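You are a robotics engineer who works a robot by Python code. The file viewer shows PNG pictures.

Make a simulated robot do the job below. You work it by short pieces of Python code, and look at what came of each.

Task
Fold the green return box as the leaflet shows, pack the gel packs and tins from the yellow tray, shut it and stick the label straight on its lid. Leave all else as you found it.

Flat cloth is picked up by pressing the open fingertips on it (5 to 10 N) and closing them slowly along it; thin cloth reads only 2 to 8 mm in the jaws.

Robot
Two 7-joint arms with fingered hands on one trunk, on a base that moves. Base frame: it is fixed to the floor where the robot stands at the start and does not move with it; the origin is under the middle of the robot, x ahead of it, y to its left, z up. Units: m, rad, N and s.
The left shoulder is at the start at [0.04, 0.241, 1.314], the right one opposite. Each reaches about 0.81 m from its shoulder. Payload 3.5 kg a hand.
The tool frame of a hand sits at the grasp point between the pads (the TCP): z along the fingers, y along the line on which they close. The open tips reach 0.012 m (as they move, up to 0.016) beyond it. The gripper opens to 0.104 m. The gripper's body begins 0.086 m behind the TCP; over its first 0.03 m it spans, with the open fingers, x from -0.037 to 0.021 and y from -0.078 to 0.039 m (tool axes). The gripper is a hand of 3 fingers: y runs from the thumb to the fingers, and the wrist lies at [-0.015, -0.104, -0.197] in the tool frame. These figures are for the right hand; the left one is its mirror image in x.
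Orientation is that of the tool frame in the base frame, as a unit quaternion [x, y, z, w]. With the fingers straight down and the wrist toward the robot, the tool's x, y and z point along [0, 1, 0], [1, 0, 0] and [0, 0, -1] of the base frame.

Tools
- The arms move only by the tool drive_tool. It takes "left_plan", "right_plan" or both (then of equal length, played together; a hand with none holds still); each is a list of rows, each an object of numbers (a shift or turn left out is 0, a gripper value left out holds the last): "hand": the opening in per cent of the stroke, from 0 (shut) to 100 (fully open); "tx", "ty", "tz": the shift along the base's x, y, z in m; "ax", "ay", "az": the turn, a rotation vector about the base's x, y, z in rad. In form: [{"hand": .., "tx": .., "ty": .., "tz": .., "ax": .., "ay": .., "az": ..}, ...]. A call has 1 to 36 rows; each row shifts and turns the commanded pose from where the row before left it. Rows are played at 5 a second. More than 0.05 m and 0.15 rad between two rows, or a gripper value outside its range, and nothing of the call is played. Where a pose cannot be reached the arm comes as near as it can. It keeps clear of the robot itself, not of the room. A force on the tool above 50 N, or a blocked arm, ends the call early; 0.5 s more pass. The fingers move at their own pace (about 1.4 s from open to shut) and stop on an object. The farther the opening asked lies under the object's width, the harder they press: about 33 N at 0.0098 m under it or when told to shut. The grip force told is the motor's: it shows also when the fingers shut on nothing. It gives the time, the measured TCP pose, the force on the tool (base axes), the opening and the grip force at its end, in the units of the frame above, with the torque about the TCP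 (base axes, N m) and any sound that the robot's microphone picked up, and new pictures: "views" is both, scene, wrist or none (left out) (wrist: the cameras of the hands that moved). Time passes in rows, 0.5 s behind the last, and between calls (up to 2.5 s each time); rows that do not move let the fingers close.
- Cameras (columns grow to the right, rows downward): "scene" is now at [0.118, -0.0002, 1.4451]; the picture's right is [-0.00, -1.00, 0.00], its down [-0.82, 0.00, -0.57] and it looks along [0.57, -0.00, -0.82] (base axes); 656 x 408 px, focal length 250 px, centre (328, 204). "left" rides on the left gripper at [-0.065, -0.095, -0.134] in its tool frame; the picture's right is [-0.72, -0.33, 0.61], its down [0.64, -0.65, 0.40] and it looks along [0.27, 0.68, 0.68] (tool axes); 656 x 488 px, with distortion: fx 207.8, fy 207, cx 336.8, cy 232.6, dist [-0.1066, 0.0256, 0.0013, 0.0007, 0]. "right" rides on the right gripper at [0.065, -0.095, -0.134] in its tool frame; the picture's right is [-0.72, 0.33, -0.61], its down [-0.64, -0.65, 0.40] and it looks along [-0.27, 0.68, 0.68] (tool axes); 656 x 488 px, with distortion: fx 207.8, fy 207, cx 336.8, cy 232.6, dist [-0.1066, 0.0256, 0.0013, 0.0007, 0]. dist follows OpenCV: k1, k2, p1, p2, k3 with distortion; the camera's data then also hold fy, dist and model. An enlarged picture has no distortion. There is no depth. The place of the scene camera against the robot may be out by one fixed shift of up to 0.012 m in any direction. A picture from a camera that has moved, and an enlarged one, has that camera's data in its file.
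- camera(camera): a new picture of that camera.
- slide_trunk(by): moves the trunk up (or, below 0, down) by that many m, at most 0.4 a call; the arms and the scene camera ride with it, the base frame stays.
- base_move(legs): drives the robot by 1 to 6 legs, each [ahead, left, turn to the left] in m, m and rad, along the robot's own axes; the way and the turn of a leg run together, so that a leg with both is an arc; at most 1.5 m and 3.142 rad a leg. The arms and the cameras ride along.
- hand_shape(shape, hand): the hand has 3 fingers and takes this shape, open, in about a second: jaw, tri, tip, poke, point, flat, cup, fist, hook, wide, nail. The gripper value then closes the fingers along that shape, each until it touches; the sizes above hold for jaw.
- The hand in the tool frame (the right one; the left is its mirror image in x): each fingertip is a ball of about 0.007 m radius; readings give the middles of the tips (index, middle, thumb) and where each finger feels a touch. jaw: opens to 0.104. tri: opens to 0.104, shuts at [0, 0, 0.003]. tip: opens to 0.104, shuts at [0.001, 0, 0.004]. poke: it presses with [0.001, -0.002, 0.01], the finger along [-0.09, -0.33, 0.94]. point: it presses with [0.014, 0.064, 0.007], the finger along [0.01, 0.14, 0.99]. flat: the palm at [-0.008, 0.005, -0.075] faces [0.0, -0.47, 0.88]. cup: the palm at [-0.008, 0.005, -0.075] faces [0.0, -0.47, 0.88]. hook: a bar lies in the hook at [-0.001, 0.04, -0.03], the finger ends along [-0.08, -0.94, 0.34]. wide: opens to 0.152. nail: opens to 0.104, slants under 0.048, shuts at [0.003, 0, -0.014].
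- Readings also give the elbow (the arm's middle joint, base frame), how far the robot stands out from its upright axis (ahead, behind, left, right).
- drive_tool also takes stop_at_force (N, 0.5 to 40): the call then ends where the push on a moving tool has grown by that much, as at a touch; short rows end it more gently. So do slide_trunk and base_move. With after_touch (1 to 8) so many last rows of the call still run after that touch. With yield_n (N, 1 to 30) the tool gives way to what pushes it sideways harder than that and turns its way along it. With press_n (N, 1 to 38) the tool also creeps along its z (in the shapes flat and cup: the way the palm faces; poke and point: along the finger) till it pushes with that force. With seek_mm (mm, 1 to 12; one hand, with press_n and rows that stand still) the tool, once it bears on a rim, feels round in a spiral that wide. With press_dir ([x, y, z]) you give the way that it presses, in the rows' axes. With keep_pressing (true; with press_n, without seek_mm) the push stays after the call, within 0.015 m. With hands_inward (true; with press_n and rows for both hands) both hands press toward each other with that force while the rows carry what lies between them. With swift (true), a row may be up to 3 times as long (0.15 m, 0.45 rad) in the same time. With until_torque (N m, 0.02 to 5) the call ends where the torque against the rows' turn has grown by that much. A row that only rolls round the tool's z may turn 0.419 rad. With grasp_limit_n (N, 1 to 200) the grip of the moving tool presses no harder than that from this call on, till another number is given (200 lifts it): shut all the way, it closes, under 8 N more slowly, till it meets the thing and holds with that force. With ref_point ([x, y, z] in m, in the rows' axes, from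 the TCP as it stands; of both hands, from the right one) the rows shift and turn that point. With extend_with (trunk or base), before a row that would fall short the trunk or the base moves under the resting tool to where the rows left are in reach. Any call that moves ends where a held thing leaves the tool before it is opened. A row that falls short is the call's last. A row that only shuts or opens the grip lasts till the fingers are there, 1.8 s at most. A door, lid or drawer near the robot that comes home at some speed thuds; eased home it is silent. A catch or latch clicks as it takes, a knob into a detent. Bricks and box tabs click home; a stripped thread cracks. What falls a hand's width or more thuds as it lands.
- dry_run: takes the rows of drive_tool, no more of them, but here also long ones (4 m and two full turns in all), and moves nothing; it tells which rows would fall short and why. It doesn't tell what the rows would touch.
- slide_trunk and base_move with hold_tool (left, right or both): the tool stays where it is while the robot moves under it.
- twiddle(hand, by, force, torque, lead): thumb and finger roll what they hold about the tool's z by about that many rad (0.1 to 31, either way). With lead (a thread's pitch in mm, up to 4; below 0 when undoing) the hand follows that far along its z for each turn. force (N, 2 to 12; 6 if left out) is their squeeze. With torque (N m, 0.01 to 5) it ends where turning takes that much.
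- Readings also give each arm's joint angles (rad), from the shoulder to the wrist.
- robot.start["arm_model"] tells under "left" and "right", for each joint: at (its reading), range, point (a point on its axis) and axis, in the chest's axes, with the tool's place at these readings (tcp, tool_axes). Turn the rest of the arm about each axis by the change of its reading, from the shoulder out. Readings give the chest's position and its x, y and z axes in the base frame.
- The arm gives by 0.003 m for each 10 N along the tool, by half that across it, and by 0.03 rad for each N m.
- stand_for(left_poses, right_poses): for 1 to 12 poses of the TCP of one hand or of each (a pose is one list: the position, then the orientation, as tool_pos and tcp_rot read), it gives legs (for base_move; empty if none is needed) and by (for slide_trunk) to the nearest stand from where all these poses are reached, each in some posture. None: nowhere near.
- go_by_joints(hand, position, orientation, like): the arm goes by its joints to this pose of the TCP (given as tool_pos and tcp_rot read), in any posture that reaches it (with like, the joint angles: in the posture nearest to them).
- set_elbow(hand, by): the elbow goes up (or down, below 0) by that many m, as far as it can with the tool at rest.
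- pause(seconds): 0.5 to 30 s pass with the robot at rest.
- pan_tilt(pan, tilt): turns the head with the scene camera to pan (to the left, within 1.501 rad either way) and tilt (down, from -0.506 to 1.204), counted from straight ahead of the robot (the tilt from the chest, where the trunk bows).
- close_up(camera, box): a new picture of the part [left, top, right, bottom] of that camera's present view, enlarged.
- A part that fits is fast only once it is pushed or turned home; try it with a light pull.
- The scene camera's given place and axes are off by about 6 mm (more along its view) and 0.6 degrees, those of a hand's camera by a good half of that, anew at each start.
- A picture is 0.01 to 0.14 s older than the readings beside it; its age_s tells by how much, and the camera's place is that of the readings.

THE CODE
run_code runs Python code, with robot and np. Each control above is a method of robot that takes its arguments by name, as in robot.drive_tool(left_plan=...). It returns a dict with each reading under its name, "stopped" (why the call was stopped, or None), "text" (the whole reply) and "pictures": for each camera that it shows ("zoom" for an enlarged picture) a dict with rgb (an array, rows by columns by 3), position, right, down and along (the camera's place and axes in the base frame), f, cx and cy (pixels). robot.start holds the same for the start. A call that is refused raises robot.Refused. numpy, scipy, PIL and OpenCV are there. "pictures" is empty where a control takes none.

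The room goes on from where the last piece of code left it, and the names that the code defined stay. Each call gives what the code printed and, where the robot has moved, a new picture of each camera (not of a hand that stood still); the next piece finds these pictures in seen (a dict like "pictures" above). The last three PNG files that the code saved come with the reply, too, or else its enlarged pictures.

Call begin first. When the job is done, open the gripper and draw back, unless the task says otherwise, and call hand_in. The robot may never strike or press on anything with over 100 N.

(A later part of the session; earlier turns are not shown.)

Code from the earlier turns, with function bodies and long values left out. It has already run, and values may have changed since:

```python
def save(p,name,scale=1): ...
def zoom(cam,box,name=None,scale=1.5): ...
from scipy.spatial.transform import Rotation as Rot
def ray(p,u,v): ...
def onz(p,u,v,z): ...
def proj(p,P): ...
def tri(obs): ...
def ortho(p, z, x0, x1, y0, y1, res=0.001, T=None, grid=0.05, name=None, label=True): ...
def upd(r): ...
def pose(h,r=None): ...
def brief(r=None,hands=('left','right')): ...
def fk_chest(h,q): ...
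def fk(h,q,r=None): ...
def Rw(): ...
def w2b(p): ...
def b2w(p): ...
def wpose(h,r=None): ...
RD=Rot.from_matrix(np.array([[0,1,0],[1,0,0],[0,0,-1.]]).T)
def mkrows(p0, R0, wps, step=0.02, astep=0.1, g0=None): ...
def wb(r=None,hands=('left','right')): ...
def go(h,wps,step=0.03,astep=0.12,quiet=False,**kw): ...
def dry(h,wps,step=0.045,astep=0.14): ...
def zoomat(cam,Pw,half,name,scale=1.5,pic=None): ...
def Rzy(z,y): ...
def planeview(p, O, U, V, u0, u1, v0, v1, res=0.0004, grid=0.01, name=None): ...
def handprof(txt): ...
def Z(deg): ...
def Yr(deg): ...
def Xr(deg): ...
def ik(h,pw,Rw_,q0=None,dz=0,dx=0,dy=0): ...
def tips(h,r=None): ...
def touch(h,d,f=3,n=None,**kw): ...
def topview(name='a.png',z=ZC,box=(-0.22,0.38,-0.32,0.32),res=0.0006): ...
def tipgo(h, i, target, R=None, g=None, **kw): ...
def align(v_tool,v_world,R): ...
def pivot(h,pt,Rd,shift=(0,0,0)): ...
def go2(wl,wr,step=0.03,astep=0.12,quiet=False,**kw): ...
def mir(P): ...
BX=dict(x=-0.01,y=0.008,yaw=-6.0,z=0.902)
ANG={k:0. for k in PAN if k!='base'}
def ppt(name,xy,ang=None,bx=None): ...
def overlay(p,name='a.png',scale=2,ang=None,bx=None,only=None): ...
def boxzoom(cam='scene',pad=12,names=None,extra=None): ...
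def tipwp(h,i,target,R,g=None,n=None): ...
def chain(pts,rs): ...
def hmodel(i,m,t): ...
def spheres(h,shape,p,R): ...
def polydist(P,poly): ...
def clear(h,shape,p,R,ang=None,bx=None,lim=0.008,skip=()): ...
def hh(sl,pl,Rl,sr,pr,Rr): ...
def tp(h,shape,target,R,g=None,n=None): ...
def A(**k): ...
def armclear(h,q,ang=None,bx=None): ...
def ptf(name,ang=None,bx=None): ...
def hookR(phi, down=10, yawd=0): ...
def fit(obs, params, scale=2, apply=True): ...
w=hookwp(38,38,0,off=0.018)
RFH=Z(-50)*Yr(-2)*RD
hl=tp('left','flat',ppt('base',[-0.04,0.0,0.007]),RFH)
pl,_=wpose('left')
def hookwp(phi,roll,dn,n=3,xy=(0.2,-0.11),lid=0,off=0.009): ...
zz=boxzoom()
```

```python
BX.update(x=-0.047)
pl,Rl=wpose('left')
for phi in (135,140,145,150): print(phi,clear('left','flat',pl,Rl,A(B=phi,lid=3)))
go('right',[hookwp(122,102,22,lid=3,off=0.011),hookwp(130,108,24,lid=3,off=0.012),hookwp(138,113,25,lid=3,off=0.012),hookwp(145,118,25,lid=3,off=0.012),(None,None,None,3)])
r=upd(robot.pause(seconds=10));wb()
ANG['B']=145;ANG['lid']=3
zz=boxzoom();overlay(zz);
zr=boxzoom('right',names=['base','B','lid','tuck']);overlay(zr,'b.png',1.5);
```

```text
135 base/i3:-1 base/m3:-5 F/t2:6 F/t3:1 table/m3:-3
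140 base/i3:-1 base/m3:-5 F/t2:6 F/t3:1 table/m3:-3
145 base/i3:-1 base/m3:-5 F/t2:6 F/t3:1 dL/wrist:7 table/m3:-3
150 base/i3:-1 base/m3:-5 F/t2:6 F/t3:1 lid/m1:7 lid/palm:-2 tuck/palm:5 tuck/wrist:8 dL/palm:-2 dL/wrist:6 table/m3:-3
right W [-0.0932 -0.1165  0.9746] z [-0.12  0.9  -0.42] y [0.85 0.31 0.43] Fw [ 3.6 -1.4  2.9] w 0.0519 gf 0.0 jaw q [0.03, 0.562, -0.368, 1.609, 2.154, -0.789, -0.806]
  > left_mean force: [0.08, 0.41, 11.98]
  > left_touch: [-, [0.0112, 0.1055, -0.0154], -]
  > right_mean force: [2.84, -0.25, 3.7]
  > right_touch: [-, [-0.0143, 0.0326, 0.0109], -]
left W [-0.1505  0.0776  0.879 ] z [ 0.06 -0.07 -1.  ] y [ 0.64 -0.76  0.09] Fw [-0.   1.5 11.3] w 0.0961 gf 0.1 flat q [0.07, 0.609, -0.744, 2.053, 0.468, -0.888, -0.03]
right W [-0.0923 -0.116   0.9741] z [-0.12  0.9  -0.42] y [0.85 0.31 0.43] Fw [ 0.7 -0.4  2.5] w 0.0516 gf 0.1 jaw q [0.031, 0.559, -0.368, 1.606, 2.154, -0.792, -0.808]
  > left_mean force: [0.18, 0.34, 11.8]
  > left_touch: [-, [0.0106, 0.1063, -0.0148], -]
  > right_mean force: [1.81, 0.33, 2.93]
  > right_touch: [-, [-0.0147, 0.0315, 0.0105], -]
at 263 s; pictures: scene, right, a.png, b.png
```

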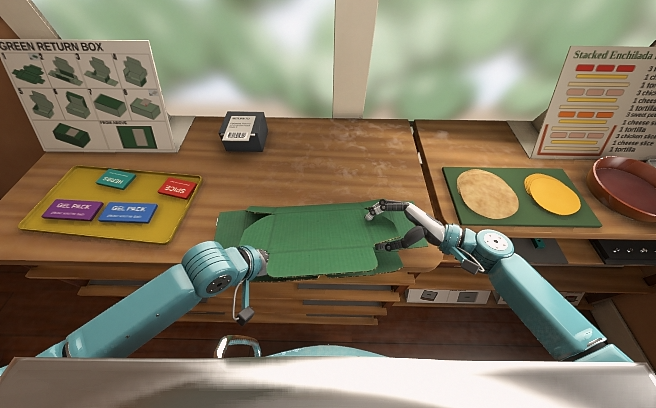

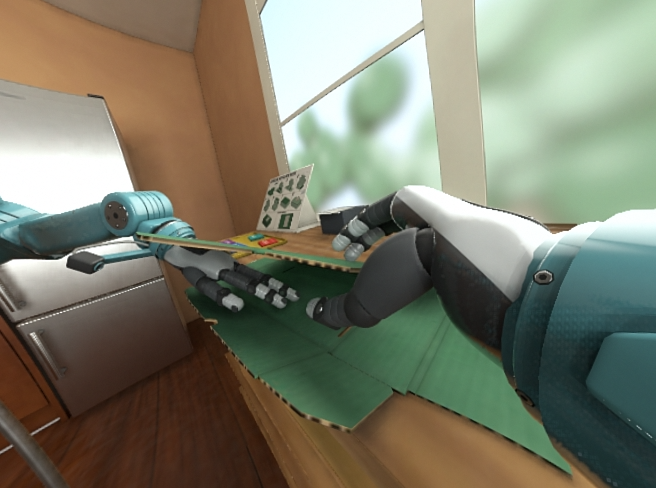

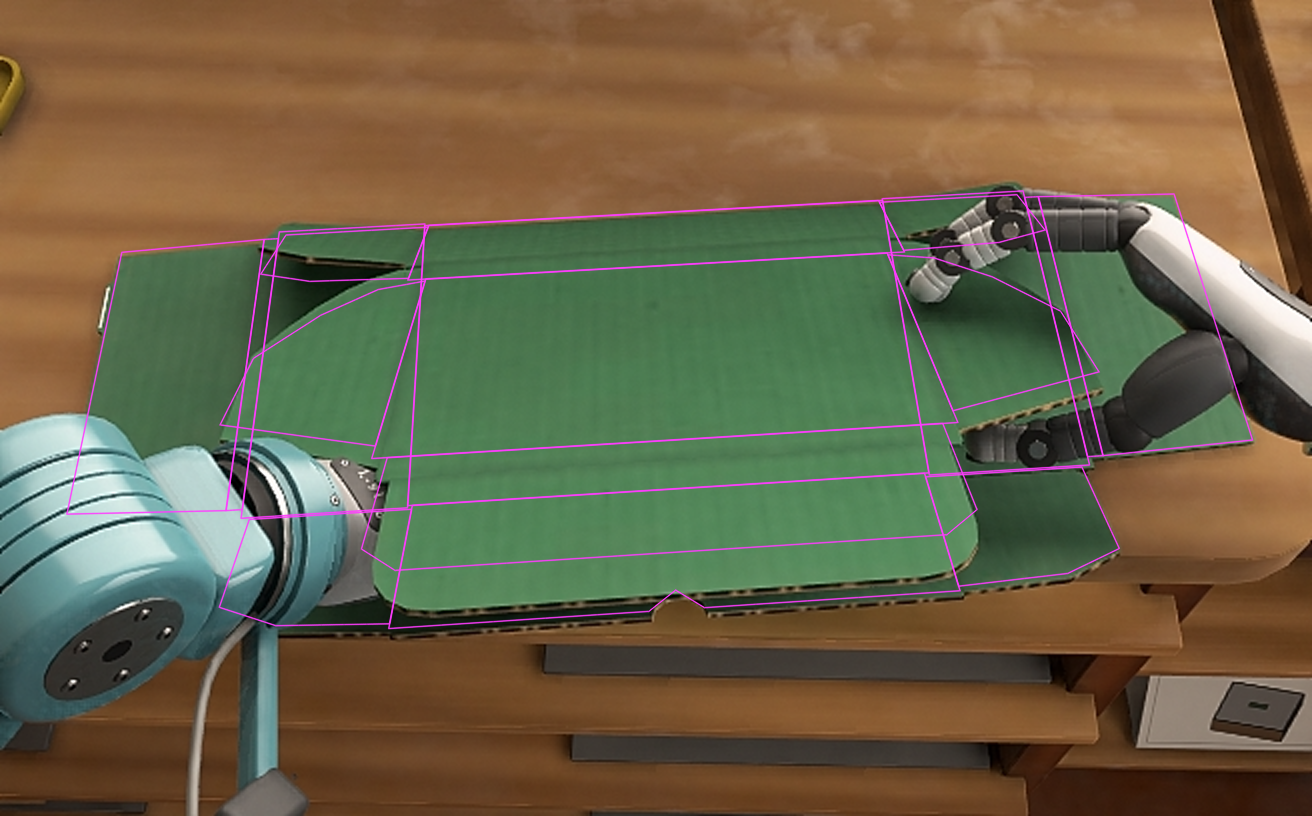

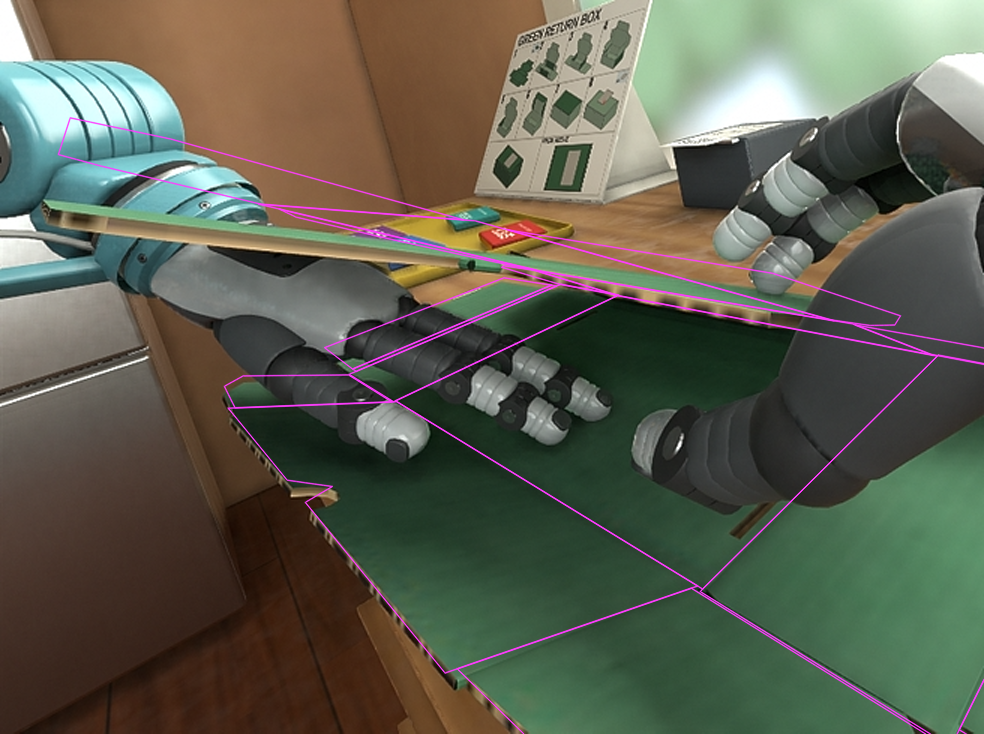

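```python
fit([(zz,'eBL',(.141,.113),(405,266)),(zz,'B',(.143,-.113),(903,237)),(zz,'lid',(.287,.105),(381,481)),(zz,'lid',(.287,-.105),(945,445)),(zz,'dR',(.258,-.166),(1102,391)),(zz,'tuck',(.351,.087),(412,612))],['B','lid'])
go('right',[hookwp(135,110,24,lid=3,off=0.012),hookwp(120,102,22,lid=3,off=0.012),hookwp(105,94,19,lid=3,off=0.012),hookwp(90,84,14,lid=3,off=0.014),hookwp(75,74,10,lid=3,off=0.014)],quiet=True)
p,R=wpose('right');go('right',[(p+[0.0,-0.11,0.0],None,None)])
ANG['B']=85;ANG['lid']=10
zz=boxzoom();overlay(zz);
zr=boxzoom('right',names=['base','B','lid','tuck']);overlay(zr,'b.png',1.5);
```

```text
{'B': 139.5258, 'lid': 15.6805} res px [ 2. -1.  1.  1. -5.  1. 10.  1. -6. -4. -9.  3.]
right W [ 0.0473 -0.2071  1.033 ] z [-0.13  0.98 -0.18] y [ 0.96  0.08 -0.28] Fw [-0.6 -0.2  0.2] w 0.0515 gf 0.1 jaw q [0.548, 0.75, -0.63, 1.267, 2.182, -0.824, 0.194]
  > left_touch: [-, [0.0111, 0.1052, -0.0151], -]
at 268 s; pictures: scene, right, a.png, b.png
```

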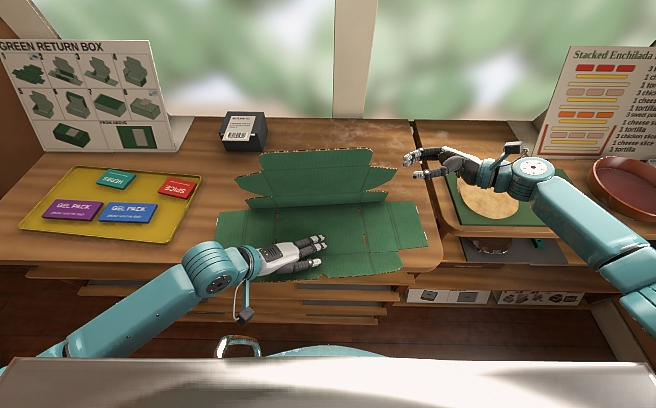

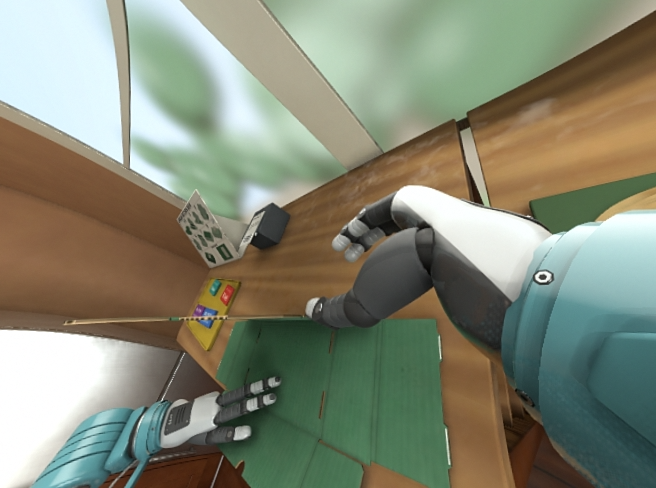

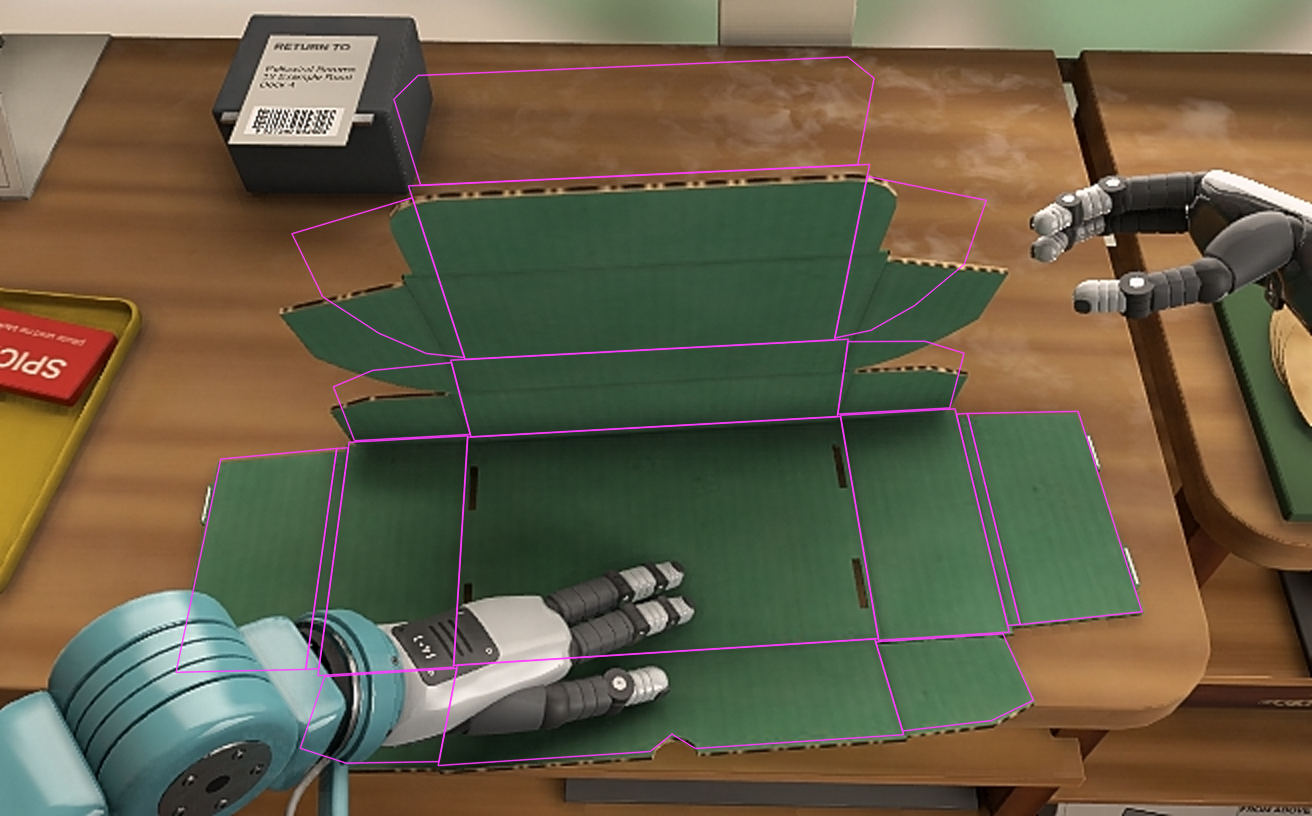

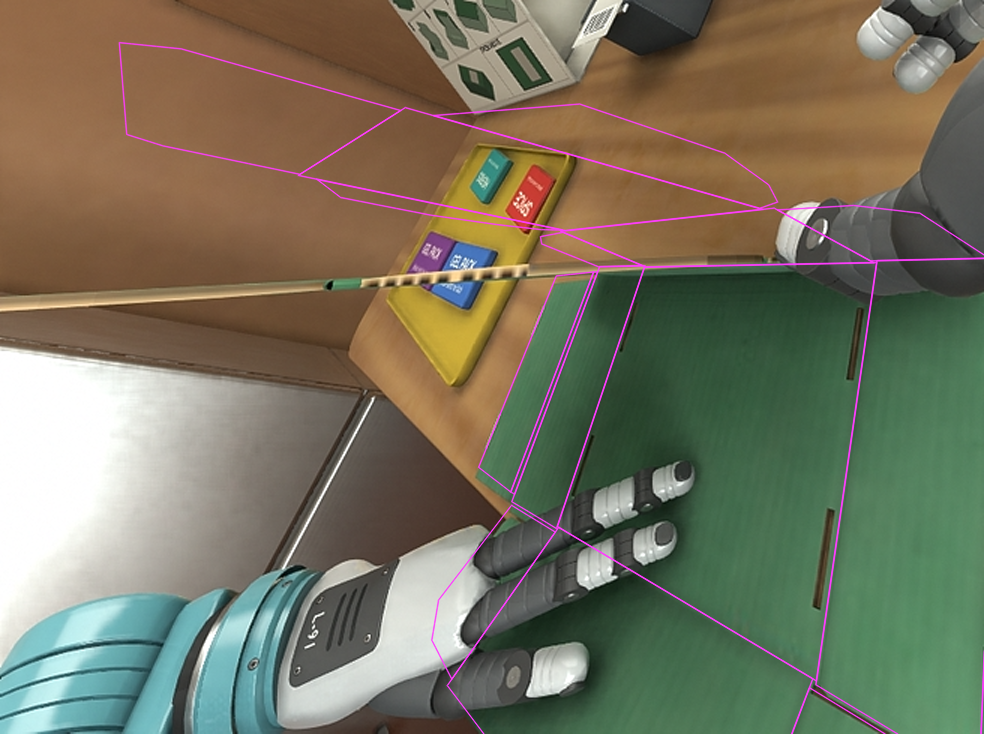

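```python
fit([(zz,'eBL',(.141,.113),(447,394)),(zz,'eBR',(.141,-.113),(857,371)),(zz,'lid',(.287,.105),(403,277)),(zz,'lid',(.287,-.105),(889,253)),(zz,'dR',(.258,-.166),(1006,270)),(zz,'dL',(.258,.166),(280,313))],['B','lid'])
upd(robot.pause(seconds=20))
zz=boxzoom();overlay(zz);
```

```text
{'B': 103.0194, 'lid': 3.1145} res px [ 2. -1. -5.  1. -1. -1. -5. -1. -3.  5.  2. -2.]
at 288 s; pictures: scene, a.png
```

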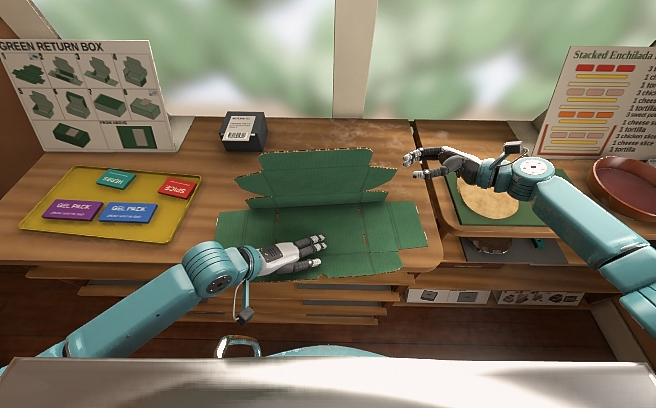

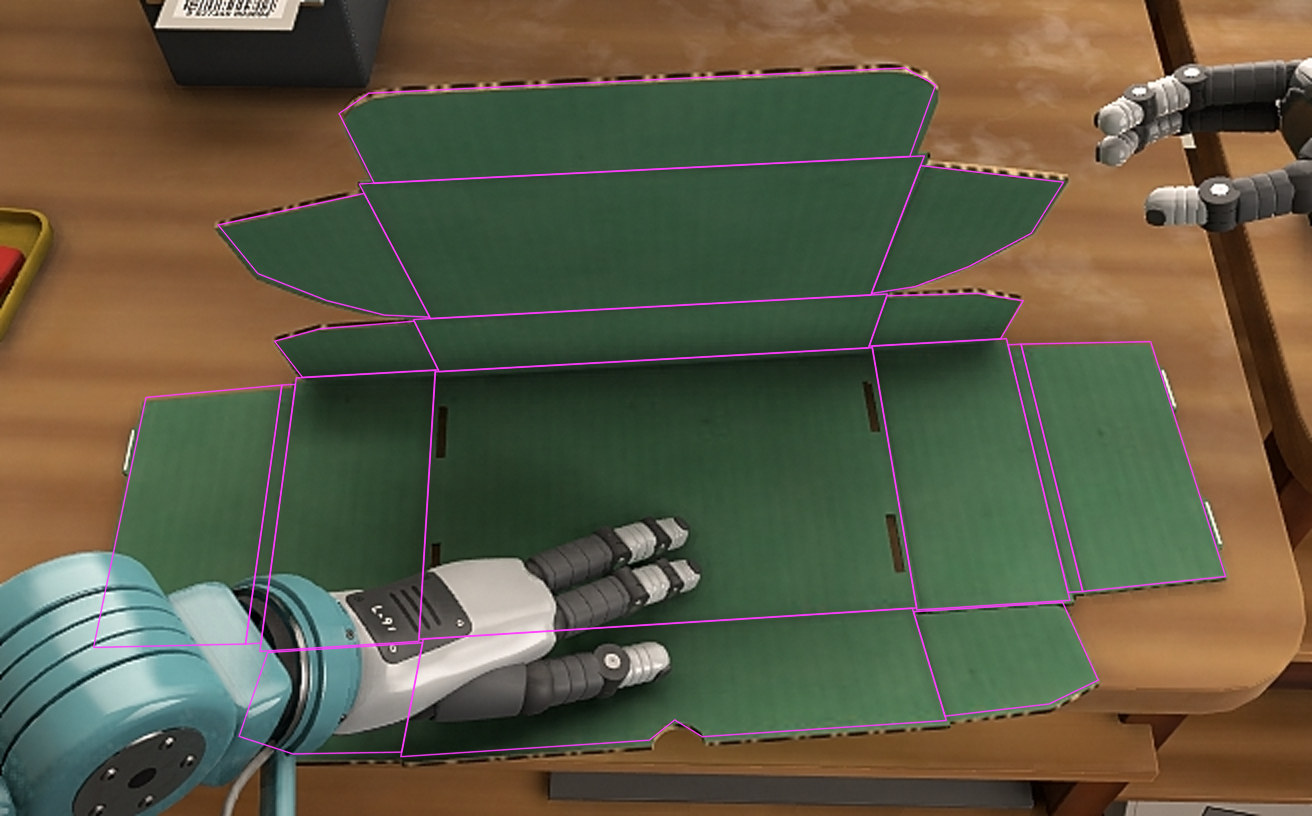

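```python
def thumbwp(phi,off=0.007,n=3,xy=(0.19,-0.113),roll=None):
    R=hookR(roll or phi-4,12,BX['yaw']-6)
    return (ppt('lid',[xy[0],xy[1],off],A(B=phi))-R.apply([0,-0.034,0.003]),R,None,n)
w=thumbwp(103,0.02);print(clear('right','jaw50',w[0],w[1]))
go('right',[(w[0]+[0.008,-0.1,0],w[1],None),w[:3],thumbwp(95),thumbwp(88),thumbwp(80),(None,None,None,2)],step=0.02)
ANG['B']=80
zr=boxzoom('right',names=['base','B','lid','tuck']);overlay(zr,'b.png',1.5);
w=thumbwp(90,0.025)
go('right',[w,(w[0]+[0.008,-0.1,0],w[1],None)],quiet=True)
ANG['B']=89
zz=boxzoom();overlay(zz);
```

```text
right W [ 0.0765 -0.1017  1.0093] z [ 0.03  0.98 -0.2 ] y [ 0.97 -0.08 -0.24] Fw [-0.5  0.8  0.3] w 0.0515 gf 0.1 jaw q [0.635, 0.625, -0.916, 1.36, 2.014, -0.34, 0.393]
  > left_mean force: [-0.76, -0.39, 12.18]
  > left_touch: [-, [0.0108, 0.1062, -0.0145], -]
  > right_mean force: [-0.25, -0.45, -0.18]
  > right_touch: [-, -, [0.001, -0.0267, 0.0041]]
at 295 s; pictures: scene, right, b.png, a.png
```

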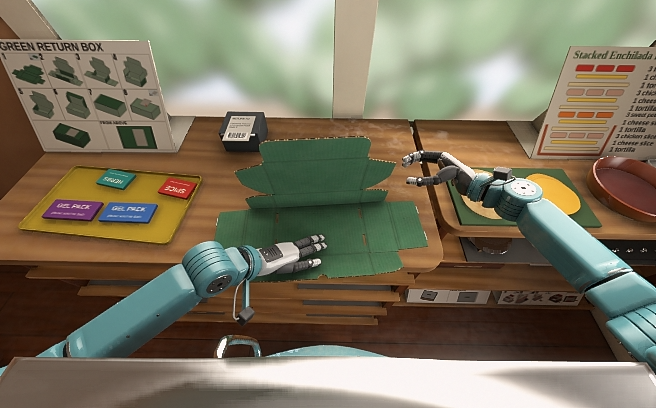

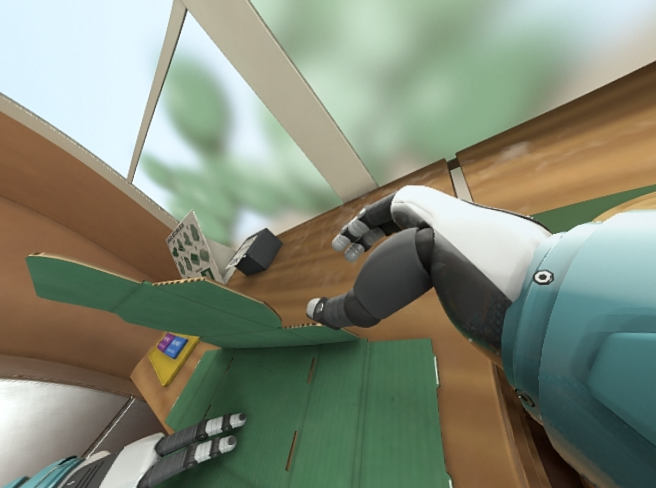

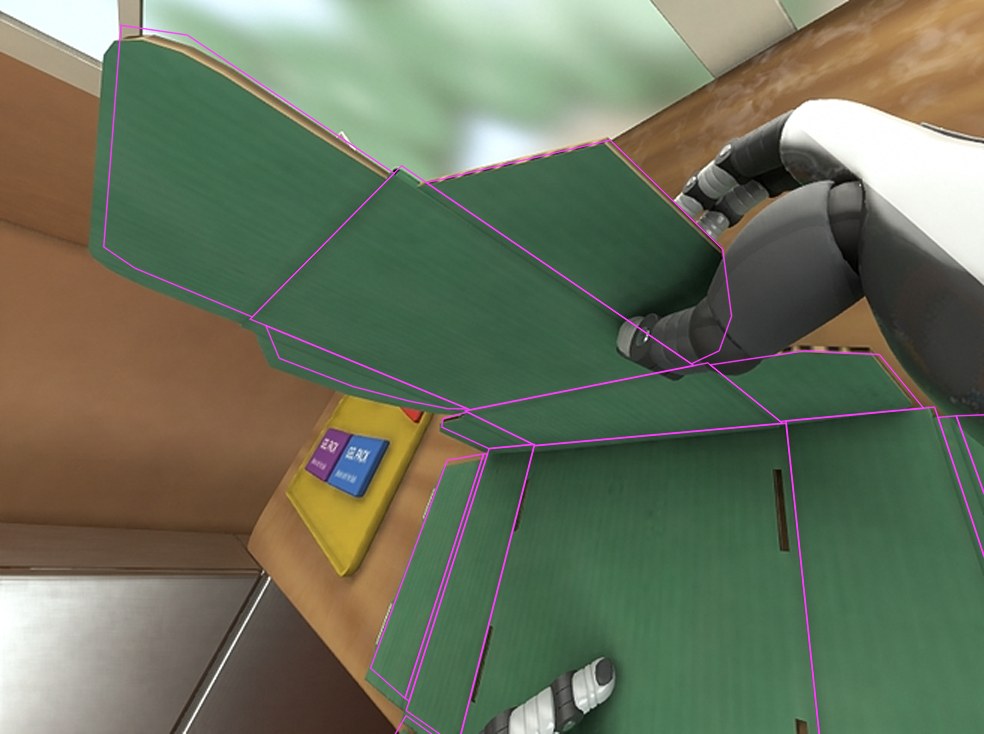

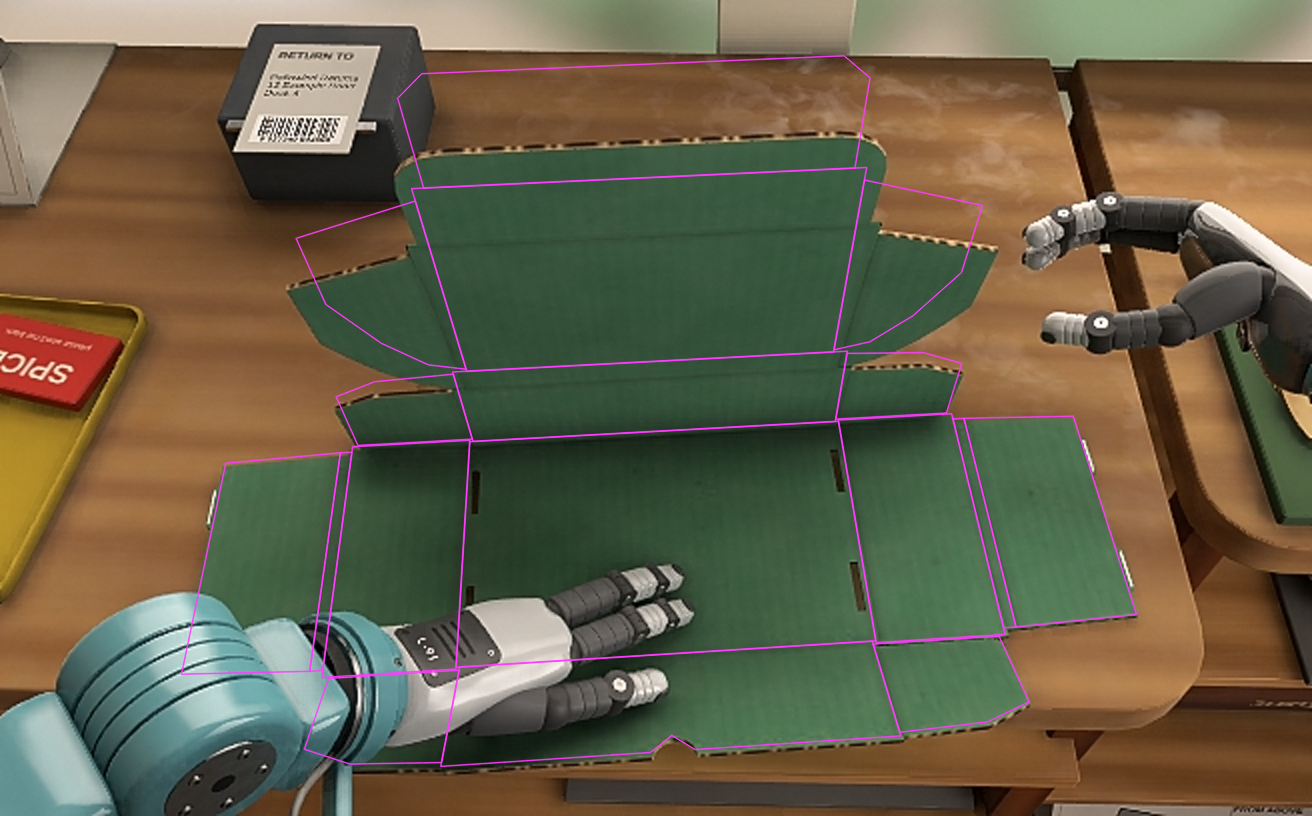

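```python
w=thumbwp(100,0.02,roll=90)
go('right',[(w[0]+[0.008,-0.1,0],w[1],None),w[:3],thumbwp(88),thumbwp(76),thumbwp(66),(None,None,None,3)],step=0.02)
w=thumbwp(92,0.022,roll=80)
go('right',[thumbwp(80,n=2),w,(w[0]+[0.008,-0.1,0],w[1],None)],quiet=True)
ANG['B']=90;ANG['lid']=0
zz=boxzoom();overlay(zz);
```

```text
right W [ 0.1017 -0.1013  0.9963] z [ 0.03  0.98 -0.21] y [ 0.88 -0.12 -0.45] Fw [ 0.6 -1.  -0.7] w 0.0515 gf 0.1 jaw q [0.853, 0.621, -1.189, 1.239, 2.021, -0.34, 0.726]
  > left_mean force: [-0.26, -0.11, 12.34]
  > left_touch: [-, [0.0101, 0.1058, -0.0148], -]
  > right_mean force: [-0.61, -1.19, 0.04]
  > right_touch: [-, -, [0.0008, -0.0273, 0.0055]]
at 301 s; pictures: scene, right, a.png
```

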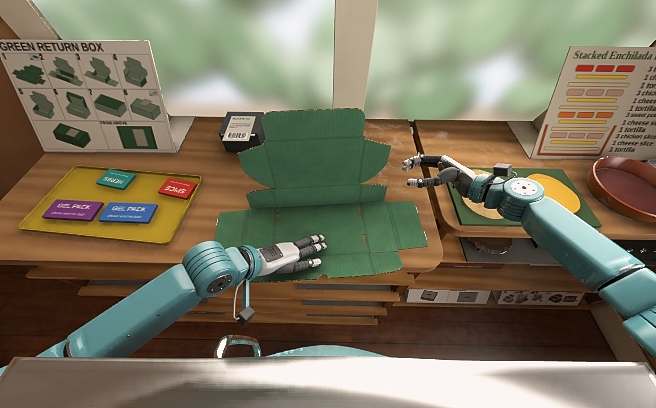

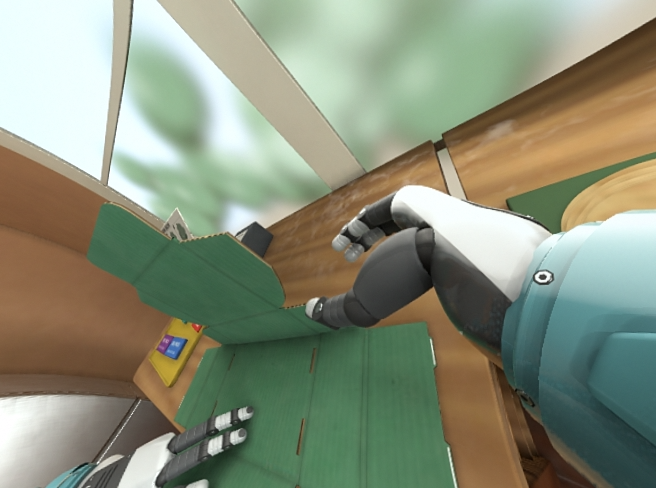

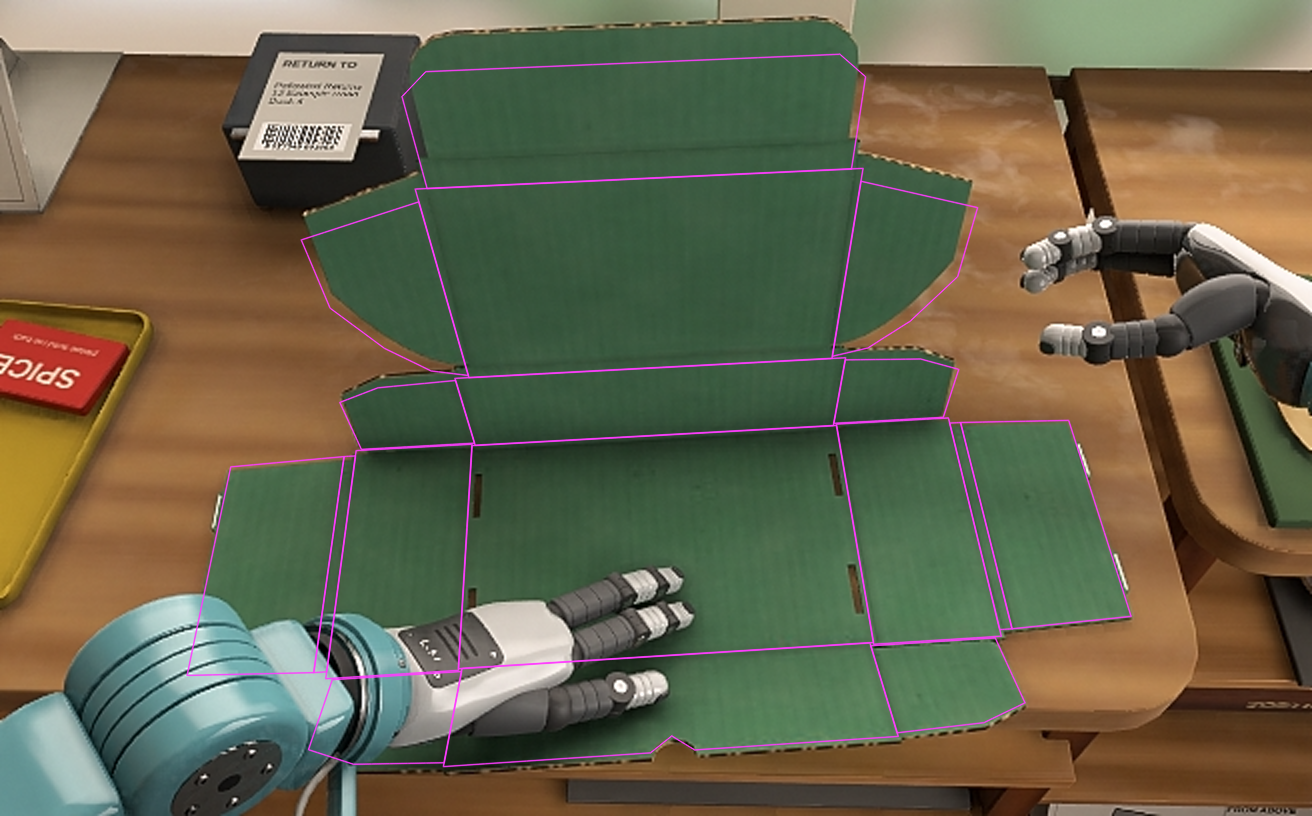

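```python
fit([(zz,'eBL',(.141,.113),(453,371)),(zz,'eBR',(.141,-.113),(845,349)),(zz,'dR',(.258,-.166),(972,183)),(zz,'dL',(.258,.166),(303,215)),(zz,'F',(-.1455,.113),(445,772)),(zz,'F',(-.1455,-.113),(899,742))],['B','lid','F'])
def pokeR(h,yaw,lean=0.0,extra=6):
    s=-1 if h=='left' else 1
    f=Xr(-0)*Rot.from_rotvec([np.radians(extra),0,0]) # extra tilt toward pad
    d=f.apply([-0.09*s,-0.33,0.94])
    return align(d,Z(BX['yaw']).apply([lean,0,-1]),Z(yaw+BX['yaw'])*RD)
RH=pokeR('left',-84,-0.08)
print(RH.apply([0.09,-0.33,0.94]))
hl=tp('left','poke',ppt('base',[-0.003,-0.02,0.007]),RH)
ql,e,ea=ik('left',hl[0],RH);print(ql.round(2),e)
RFR=Z(62+BX['yaw'])*Yr(-6)*RD
def fwp(phi,off=0.010,n=3,rho=0.06): return tp('right','flat',ppt('F',[-0.074-rho,-0.045,-off],A(F=phi)),RFR,None,n)
for phi in (24,45,70,90,110,122,128):
    an=A(F=phi);w=fwp(phi)
    print(phi,'L',clear('left','poke',hl[0],RH,an),armclear('left',ql,an),'| R',clear('right','flat',w[0],RFR,an),hh('poke',hl[0],RH,'flat',w[0],RFR))
```

```text
{'B': 83.8953, 'lid': 1.1582, 'F': 22.8303} res px [ 3. -0. -2.  1. -2.  1.  3.  0. -1.  0. -2. -0.]
[-0.0603 -0.1084 -0.9926]
[ 0.43  0.2  -0.48  1.31  1.38 -1.15 -1.14] 1.9064186981686173e-06
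24 L base/i3:0 table/i3:2  | R F/m2:-6 F/m3:-7 t2-m3:116
45 L base/i3:0 table/i3:2  | R F/m2:-3 F/m3:-3 t2-m3:107
70 L base/i3:0 table/i3:2  | R F/m2:3 F/m3:1 t3-m3:89
90 L base/i3:0 table/i3:2  | R F/m2:8 F/m3:1 t3-m3:73
110 L base/i3:0 table/i3:2  | R F/m3:1 i1-m3:55
122 L base/i3:0 table/i3:2  | R F/m3:2 i1-m3:44
128 L base/i3:0 F/t1:8 table/i3:2  | R F/m3:2 i1-m3:38
at 301 s; pictures: none, as the robot has not moved
```

```python
pl,Rl=wpose('left');pr,Rr=wpose('right')
go('left',[(pl+[0,0,0.02],None,None,4),(pl+[0.0,0.02,0.09],None,None),(hl[0]+[0,0,0.05],RH,None)],quiet=True)
upd(robot.hand_shape(shape='poke',hand='left'))
go('left',[(hl[0]+[0,0,0.002],RH,None)],step=0.015,quiet=True)
go('left',[(None,None,None,8)],press_n=10,keep_pressing=True,press_dir=[0,0,-1])
go('right',[([-0.06,-0.27,1.05],Z(70)*RD,None)],quiet=True)
upd(robot.hand_shape(shape='flat',hand='right'))
w0=tp('right','flat',[-0.215,-0.08,0.97],RFR)
go('right',[w0,tp('right','flat',[-0.215,-0.06,0.905],RFR),fwp(ANG['F'],0.02)],step=0.02)
zz=boxzoom();overlay(zz);
```

```text
left W [-0.0488 -0.0035  0.9112] z [-0.07 -0.45 -0.89] y [ 0.23 -0.88  0.42] Fw [-1.1  1.5  8.9] w 0.0001 gf 0.1 poke q [0.513, 0.335, -0.717, 1.312, 1.587, -0.984, -1.136]
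  > left_mean force: [-2.01, 0.52, 8.92]
  > left_touch: [[0.0023, 0.0018, 0.0107], -, -]
  > right_mean force: [-0.21, 0.01, -0.18]
right W [-0.2305 -0.1338  0.8806] z [ 0.04  0.09 -0.99] y [0.4  0.91 0.1 ] Fw [0.3 0.1 0.1] w 0.0959 gf 0.0 flat q [0.141, 0.956, -1.025, 2.196, 0.588, -0.635, -0.077]
  > left_touch: [[0.0015, -0.0065, 0.0066], -, -]
at 317 s; pictures: scene, right, left, a.png
```

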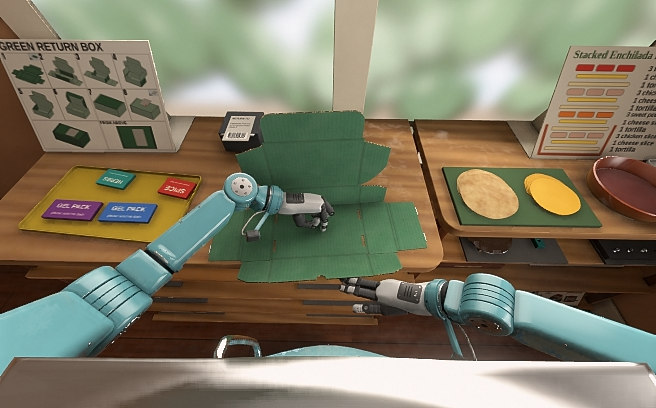

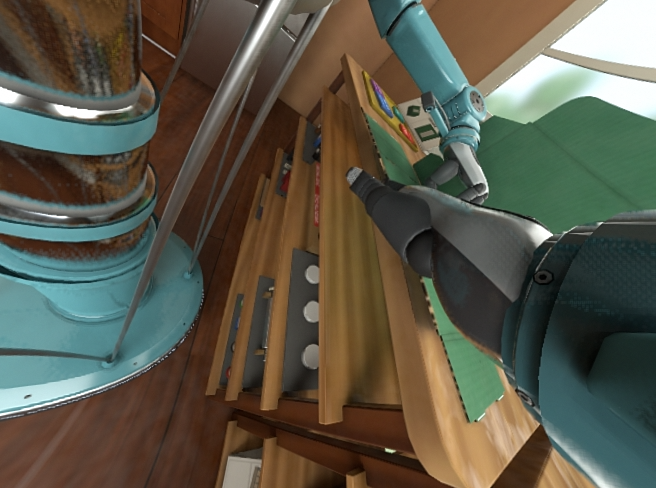

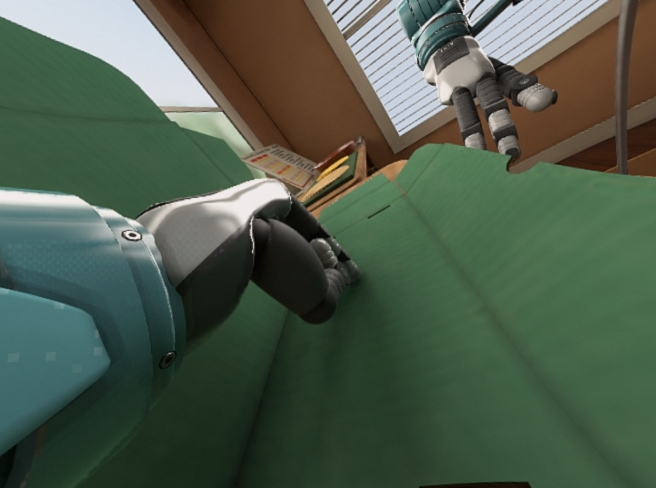

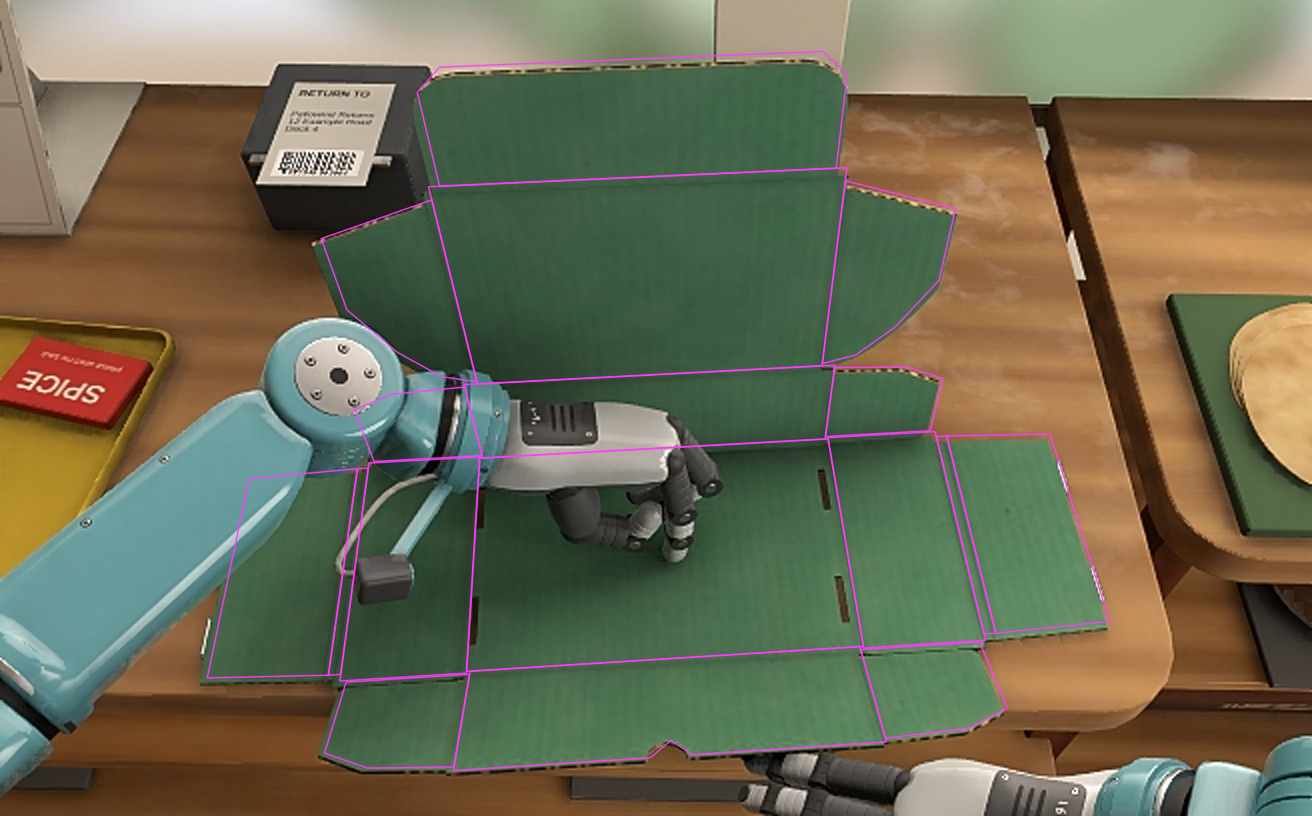

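```python
BX.update(x=-0.048,y=0.010)
go('right',[fwp(a) for a in (30,42,54,66,78,90,100)]+[(None,None,None,3)]);wb(hands=('left',))
ANG['F']=98
zz=boxzoom();overlay(zz);
```

```text
right W [-0.1707 -0.1327  0.9365] z [ 0.05  0.09 -0.99] y [0.39 0.92 0.1 ] Fw [-2.1 -0.3 -1.9] w 0.0959 gf 0.1 flat q [0.368, 0.949, -0.988, 2.211, 0.843, -0.78, -0.129]
  > left_mean force: [3.42, 0.34, 9.28]
  > left_touch: [[-0.0003, -0.0076, 0.0075], -, -]
  > right_mean force: [-2.77, -0.76, -0.17]
  > right_touch: [-, [-0.0156, 0.1149, -0.0202], -]
left W [-0.0469 -0.0044  0.9114] z [-0.07 -0.45 -0.89] y [ 0.23 -0.88  0.42] Fw [ 3.1 -1.1  8.7] w 0.0001 gf 0.0 poke q [0.517, 0.335, -0.717, 1.316, 1.583, -0.983, -1.131]
  > left_mean force: [3.42, 0.34, 9.28]
  > left_touch: [[-0.0003, -0.0076, 0.0075], -, -]
  > right_mean force: [-2.77, -0.76, -0.17]
  > right_touch: [-, [-0.0156, 0.1149, -0.0202], -]
at 322 s; pictures: scene, right, a.png
```

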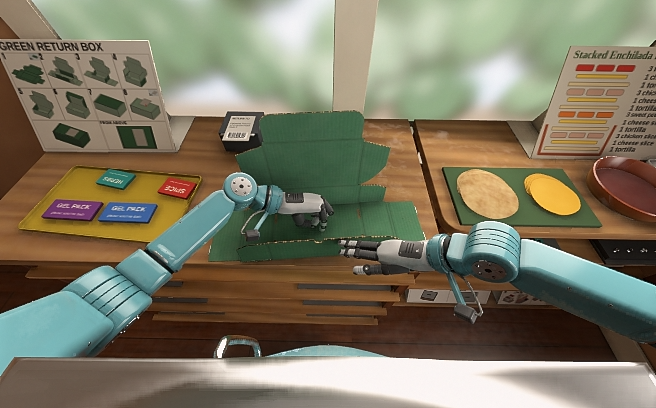

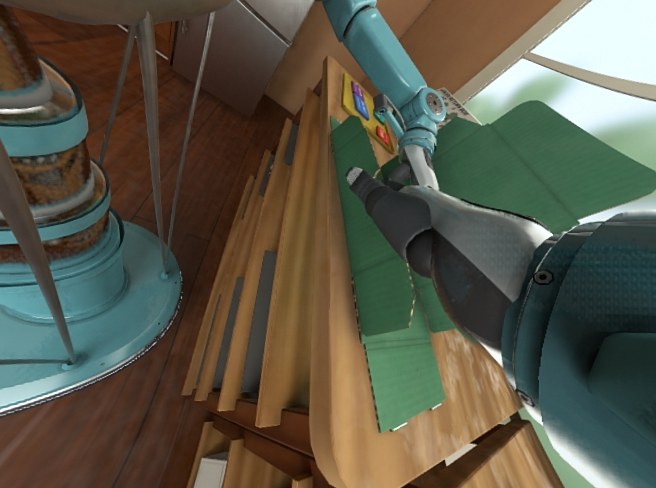

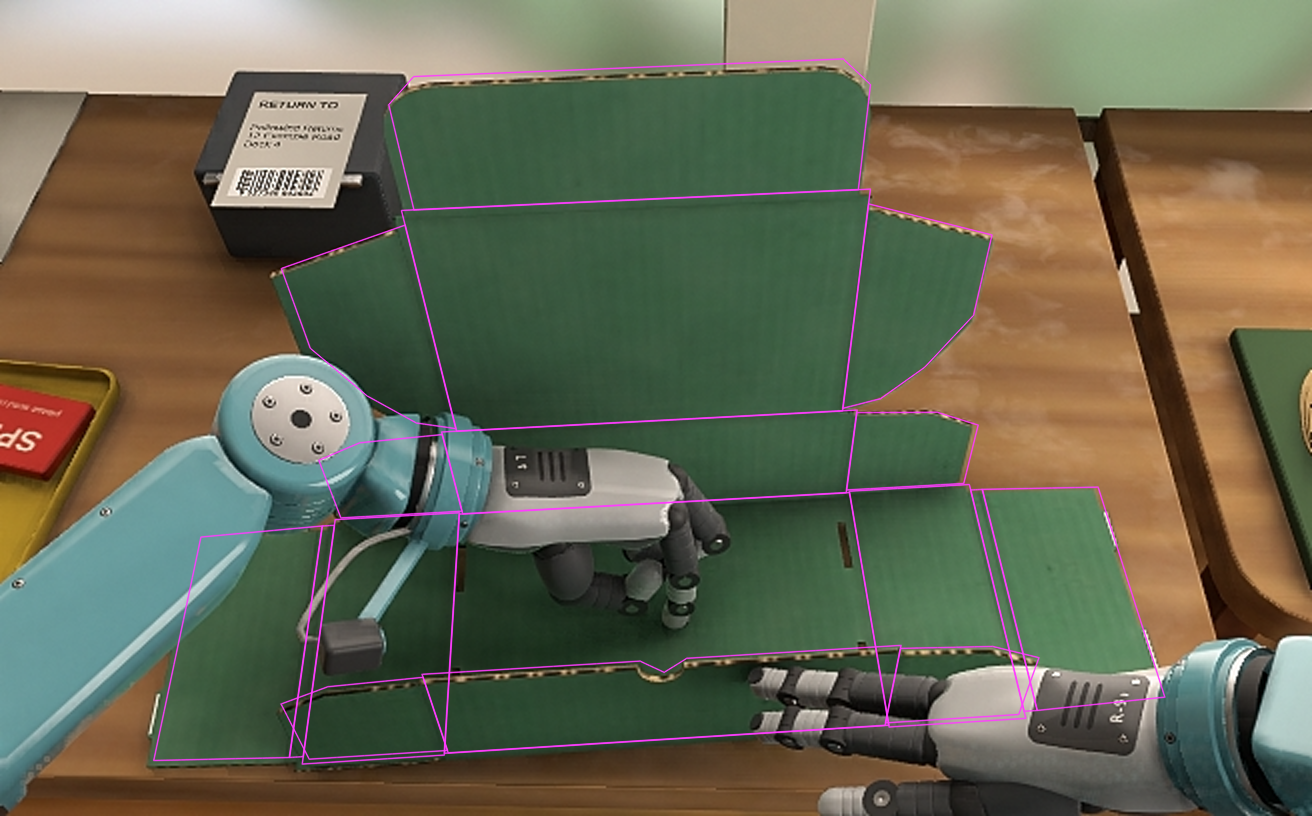

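```python
BX.update(y=0.012)
go('right',[fwp(a) for a in (110,118,124)]+[(None,None,None,12)])
ANG['F']=122
zz1=boxzoom();overlay(zz1,'b.png',1.5)
go('right',[fwp(105),fwp(85),fwp(70,0.02)],quiet=True)
ANG['F']=88
zz=boxzoom();overlay(zz);
```

```text
right W [-0.1423 -0.1268  0.9332] z [ 0.05  0.11 -0.99] y [0.4  0.91 0.12] Fw [-1.7  0.6  3.5] w 0.0959 gf 0.1 flat q [0.422, 0.895, -0.99, 2.115, 0.906, -0.766, -0.18]
  > left_mean force: [-2.09, 0.85, 9.63]
  > left_touch: [[0.0019, -0.0065, 0.0063], -, -]
  > right_mean force: [-1.92, -0.49, 2.92]
  > right_touch: [-, [-0.015, 0.1098, -0.0173], -]
at 329 s; pictures: scene, right, b.png, a.png
```

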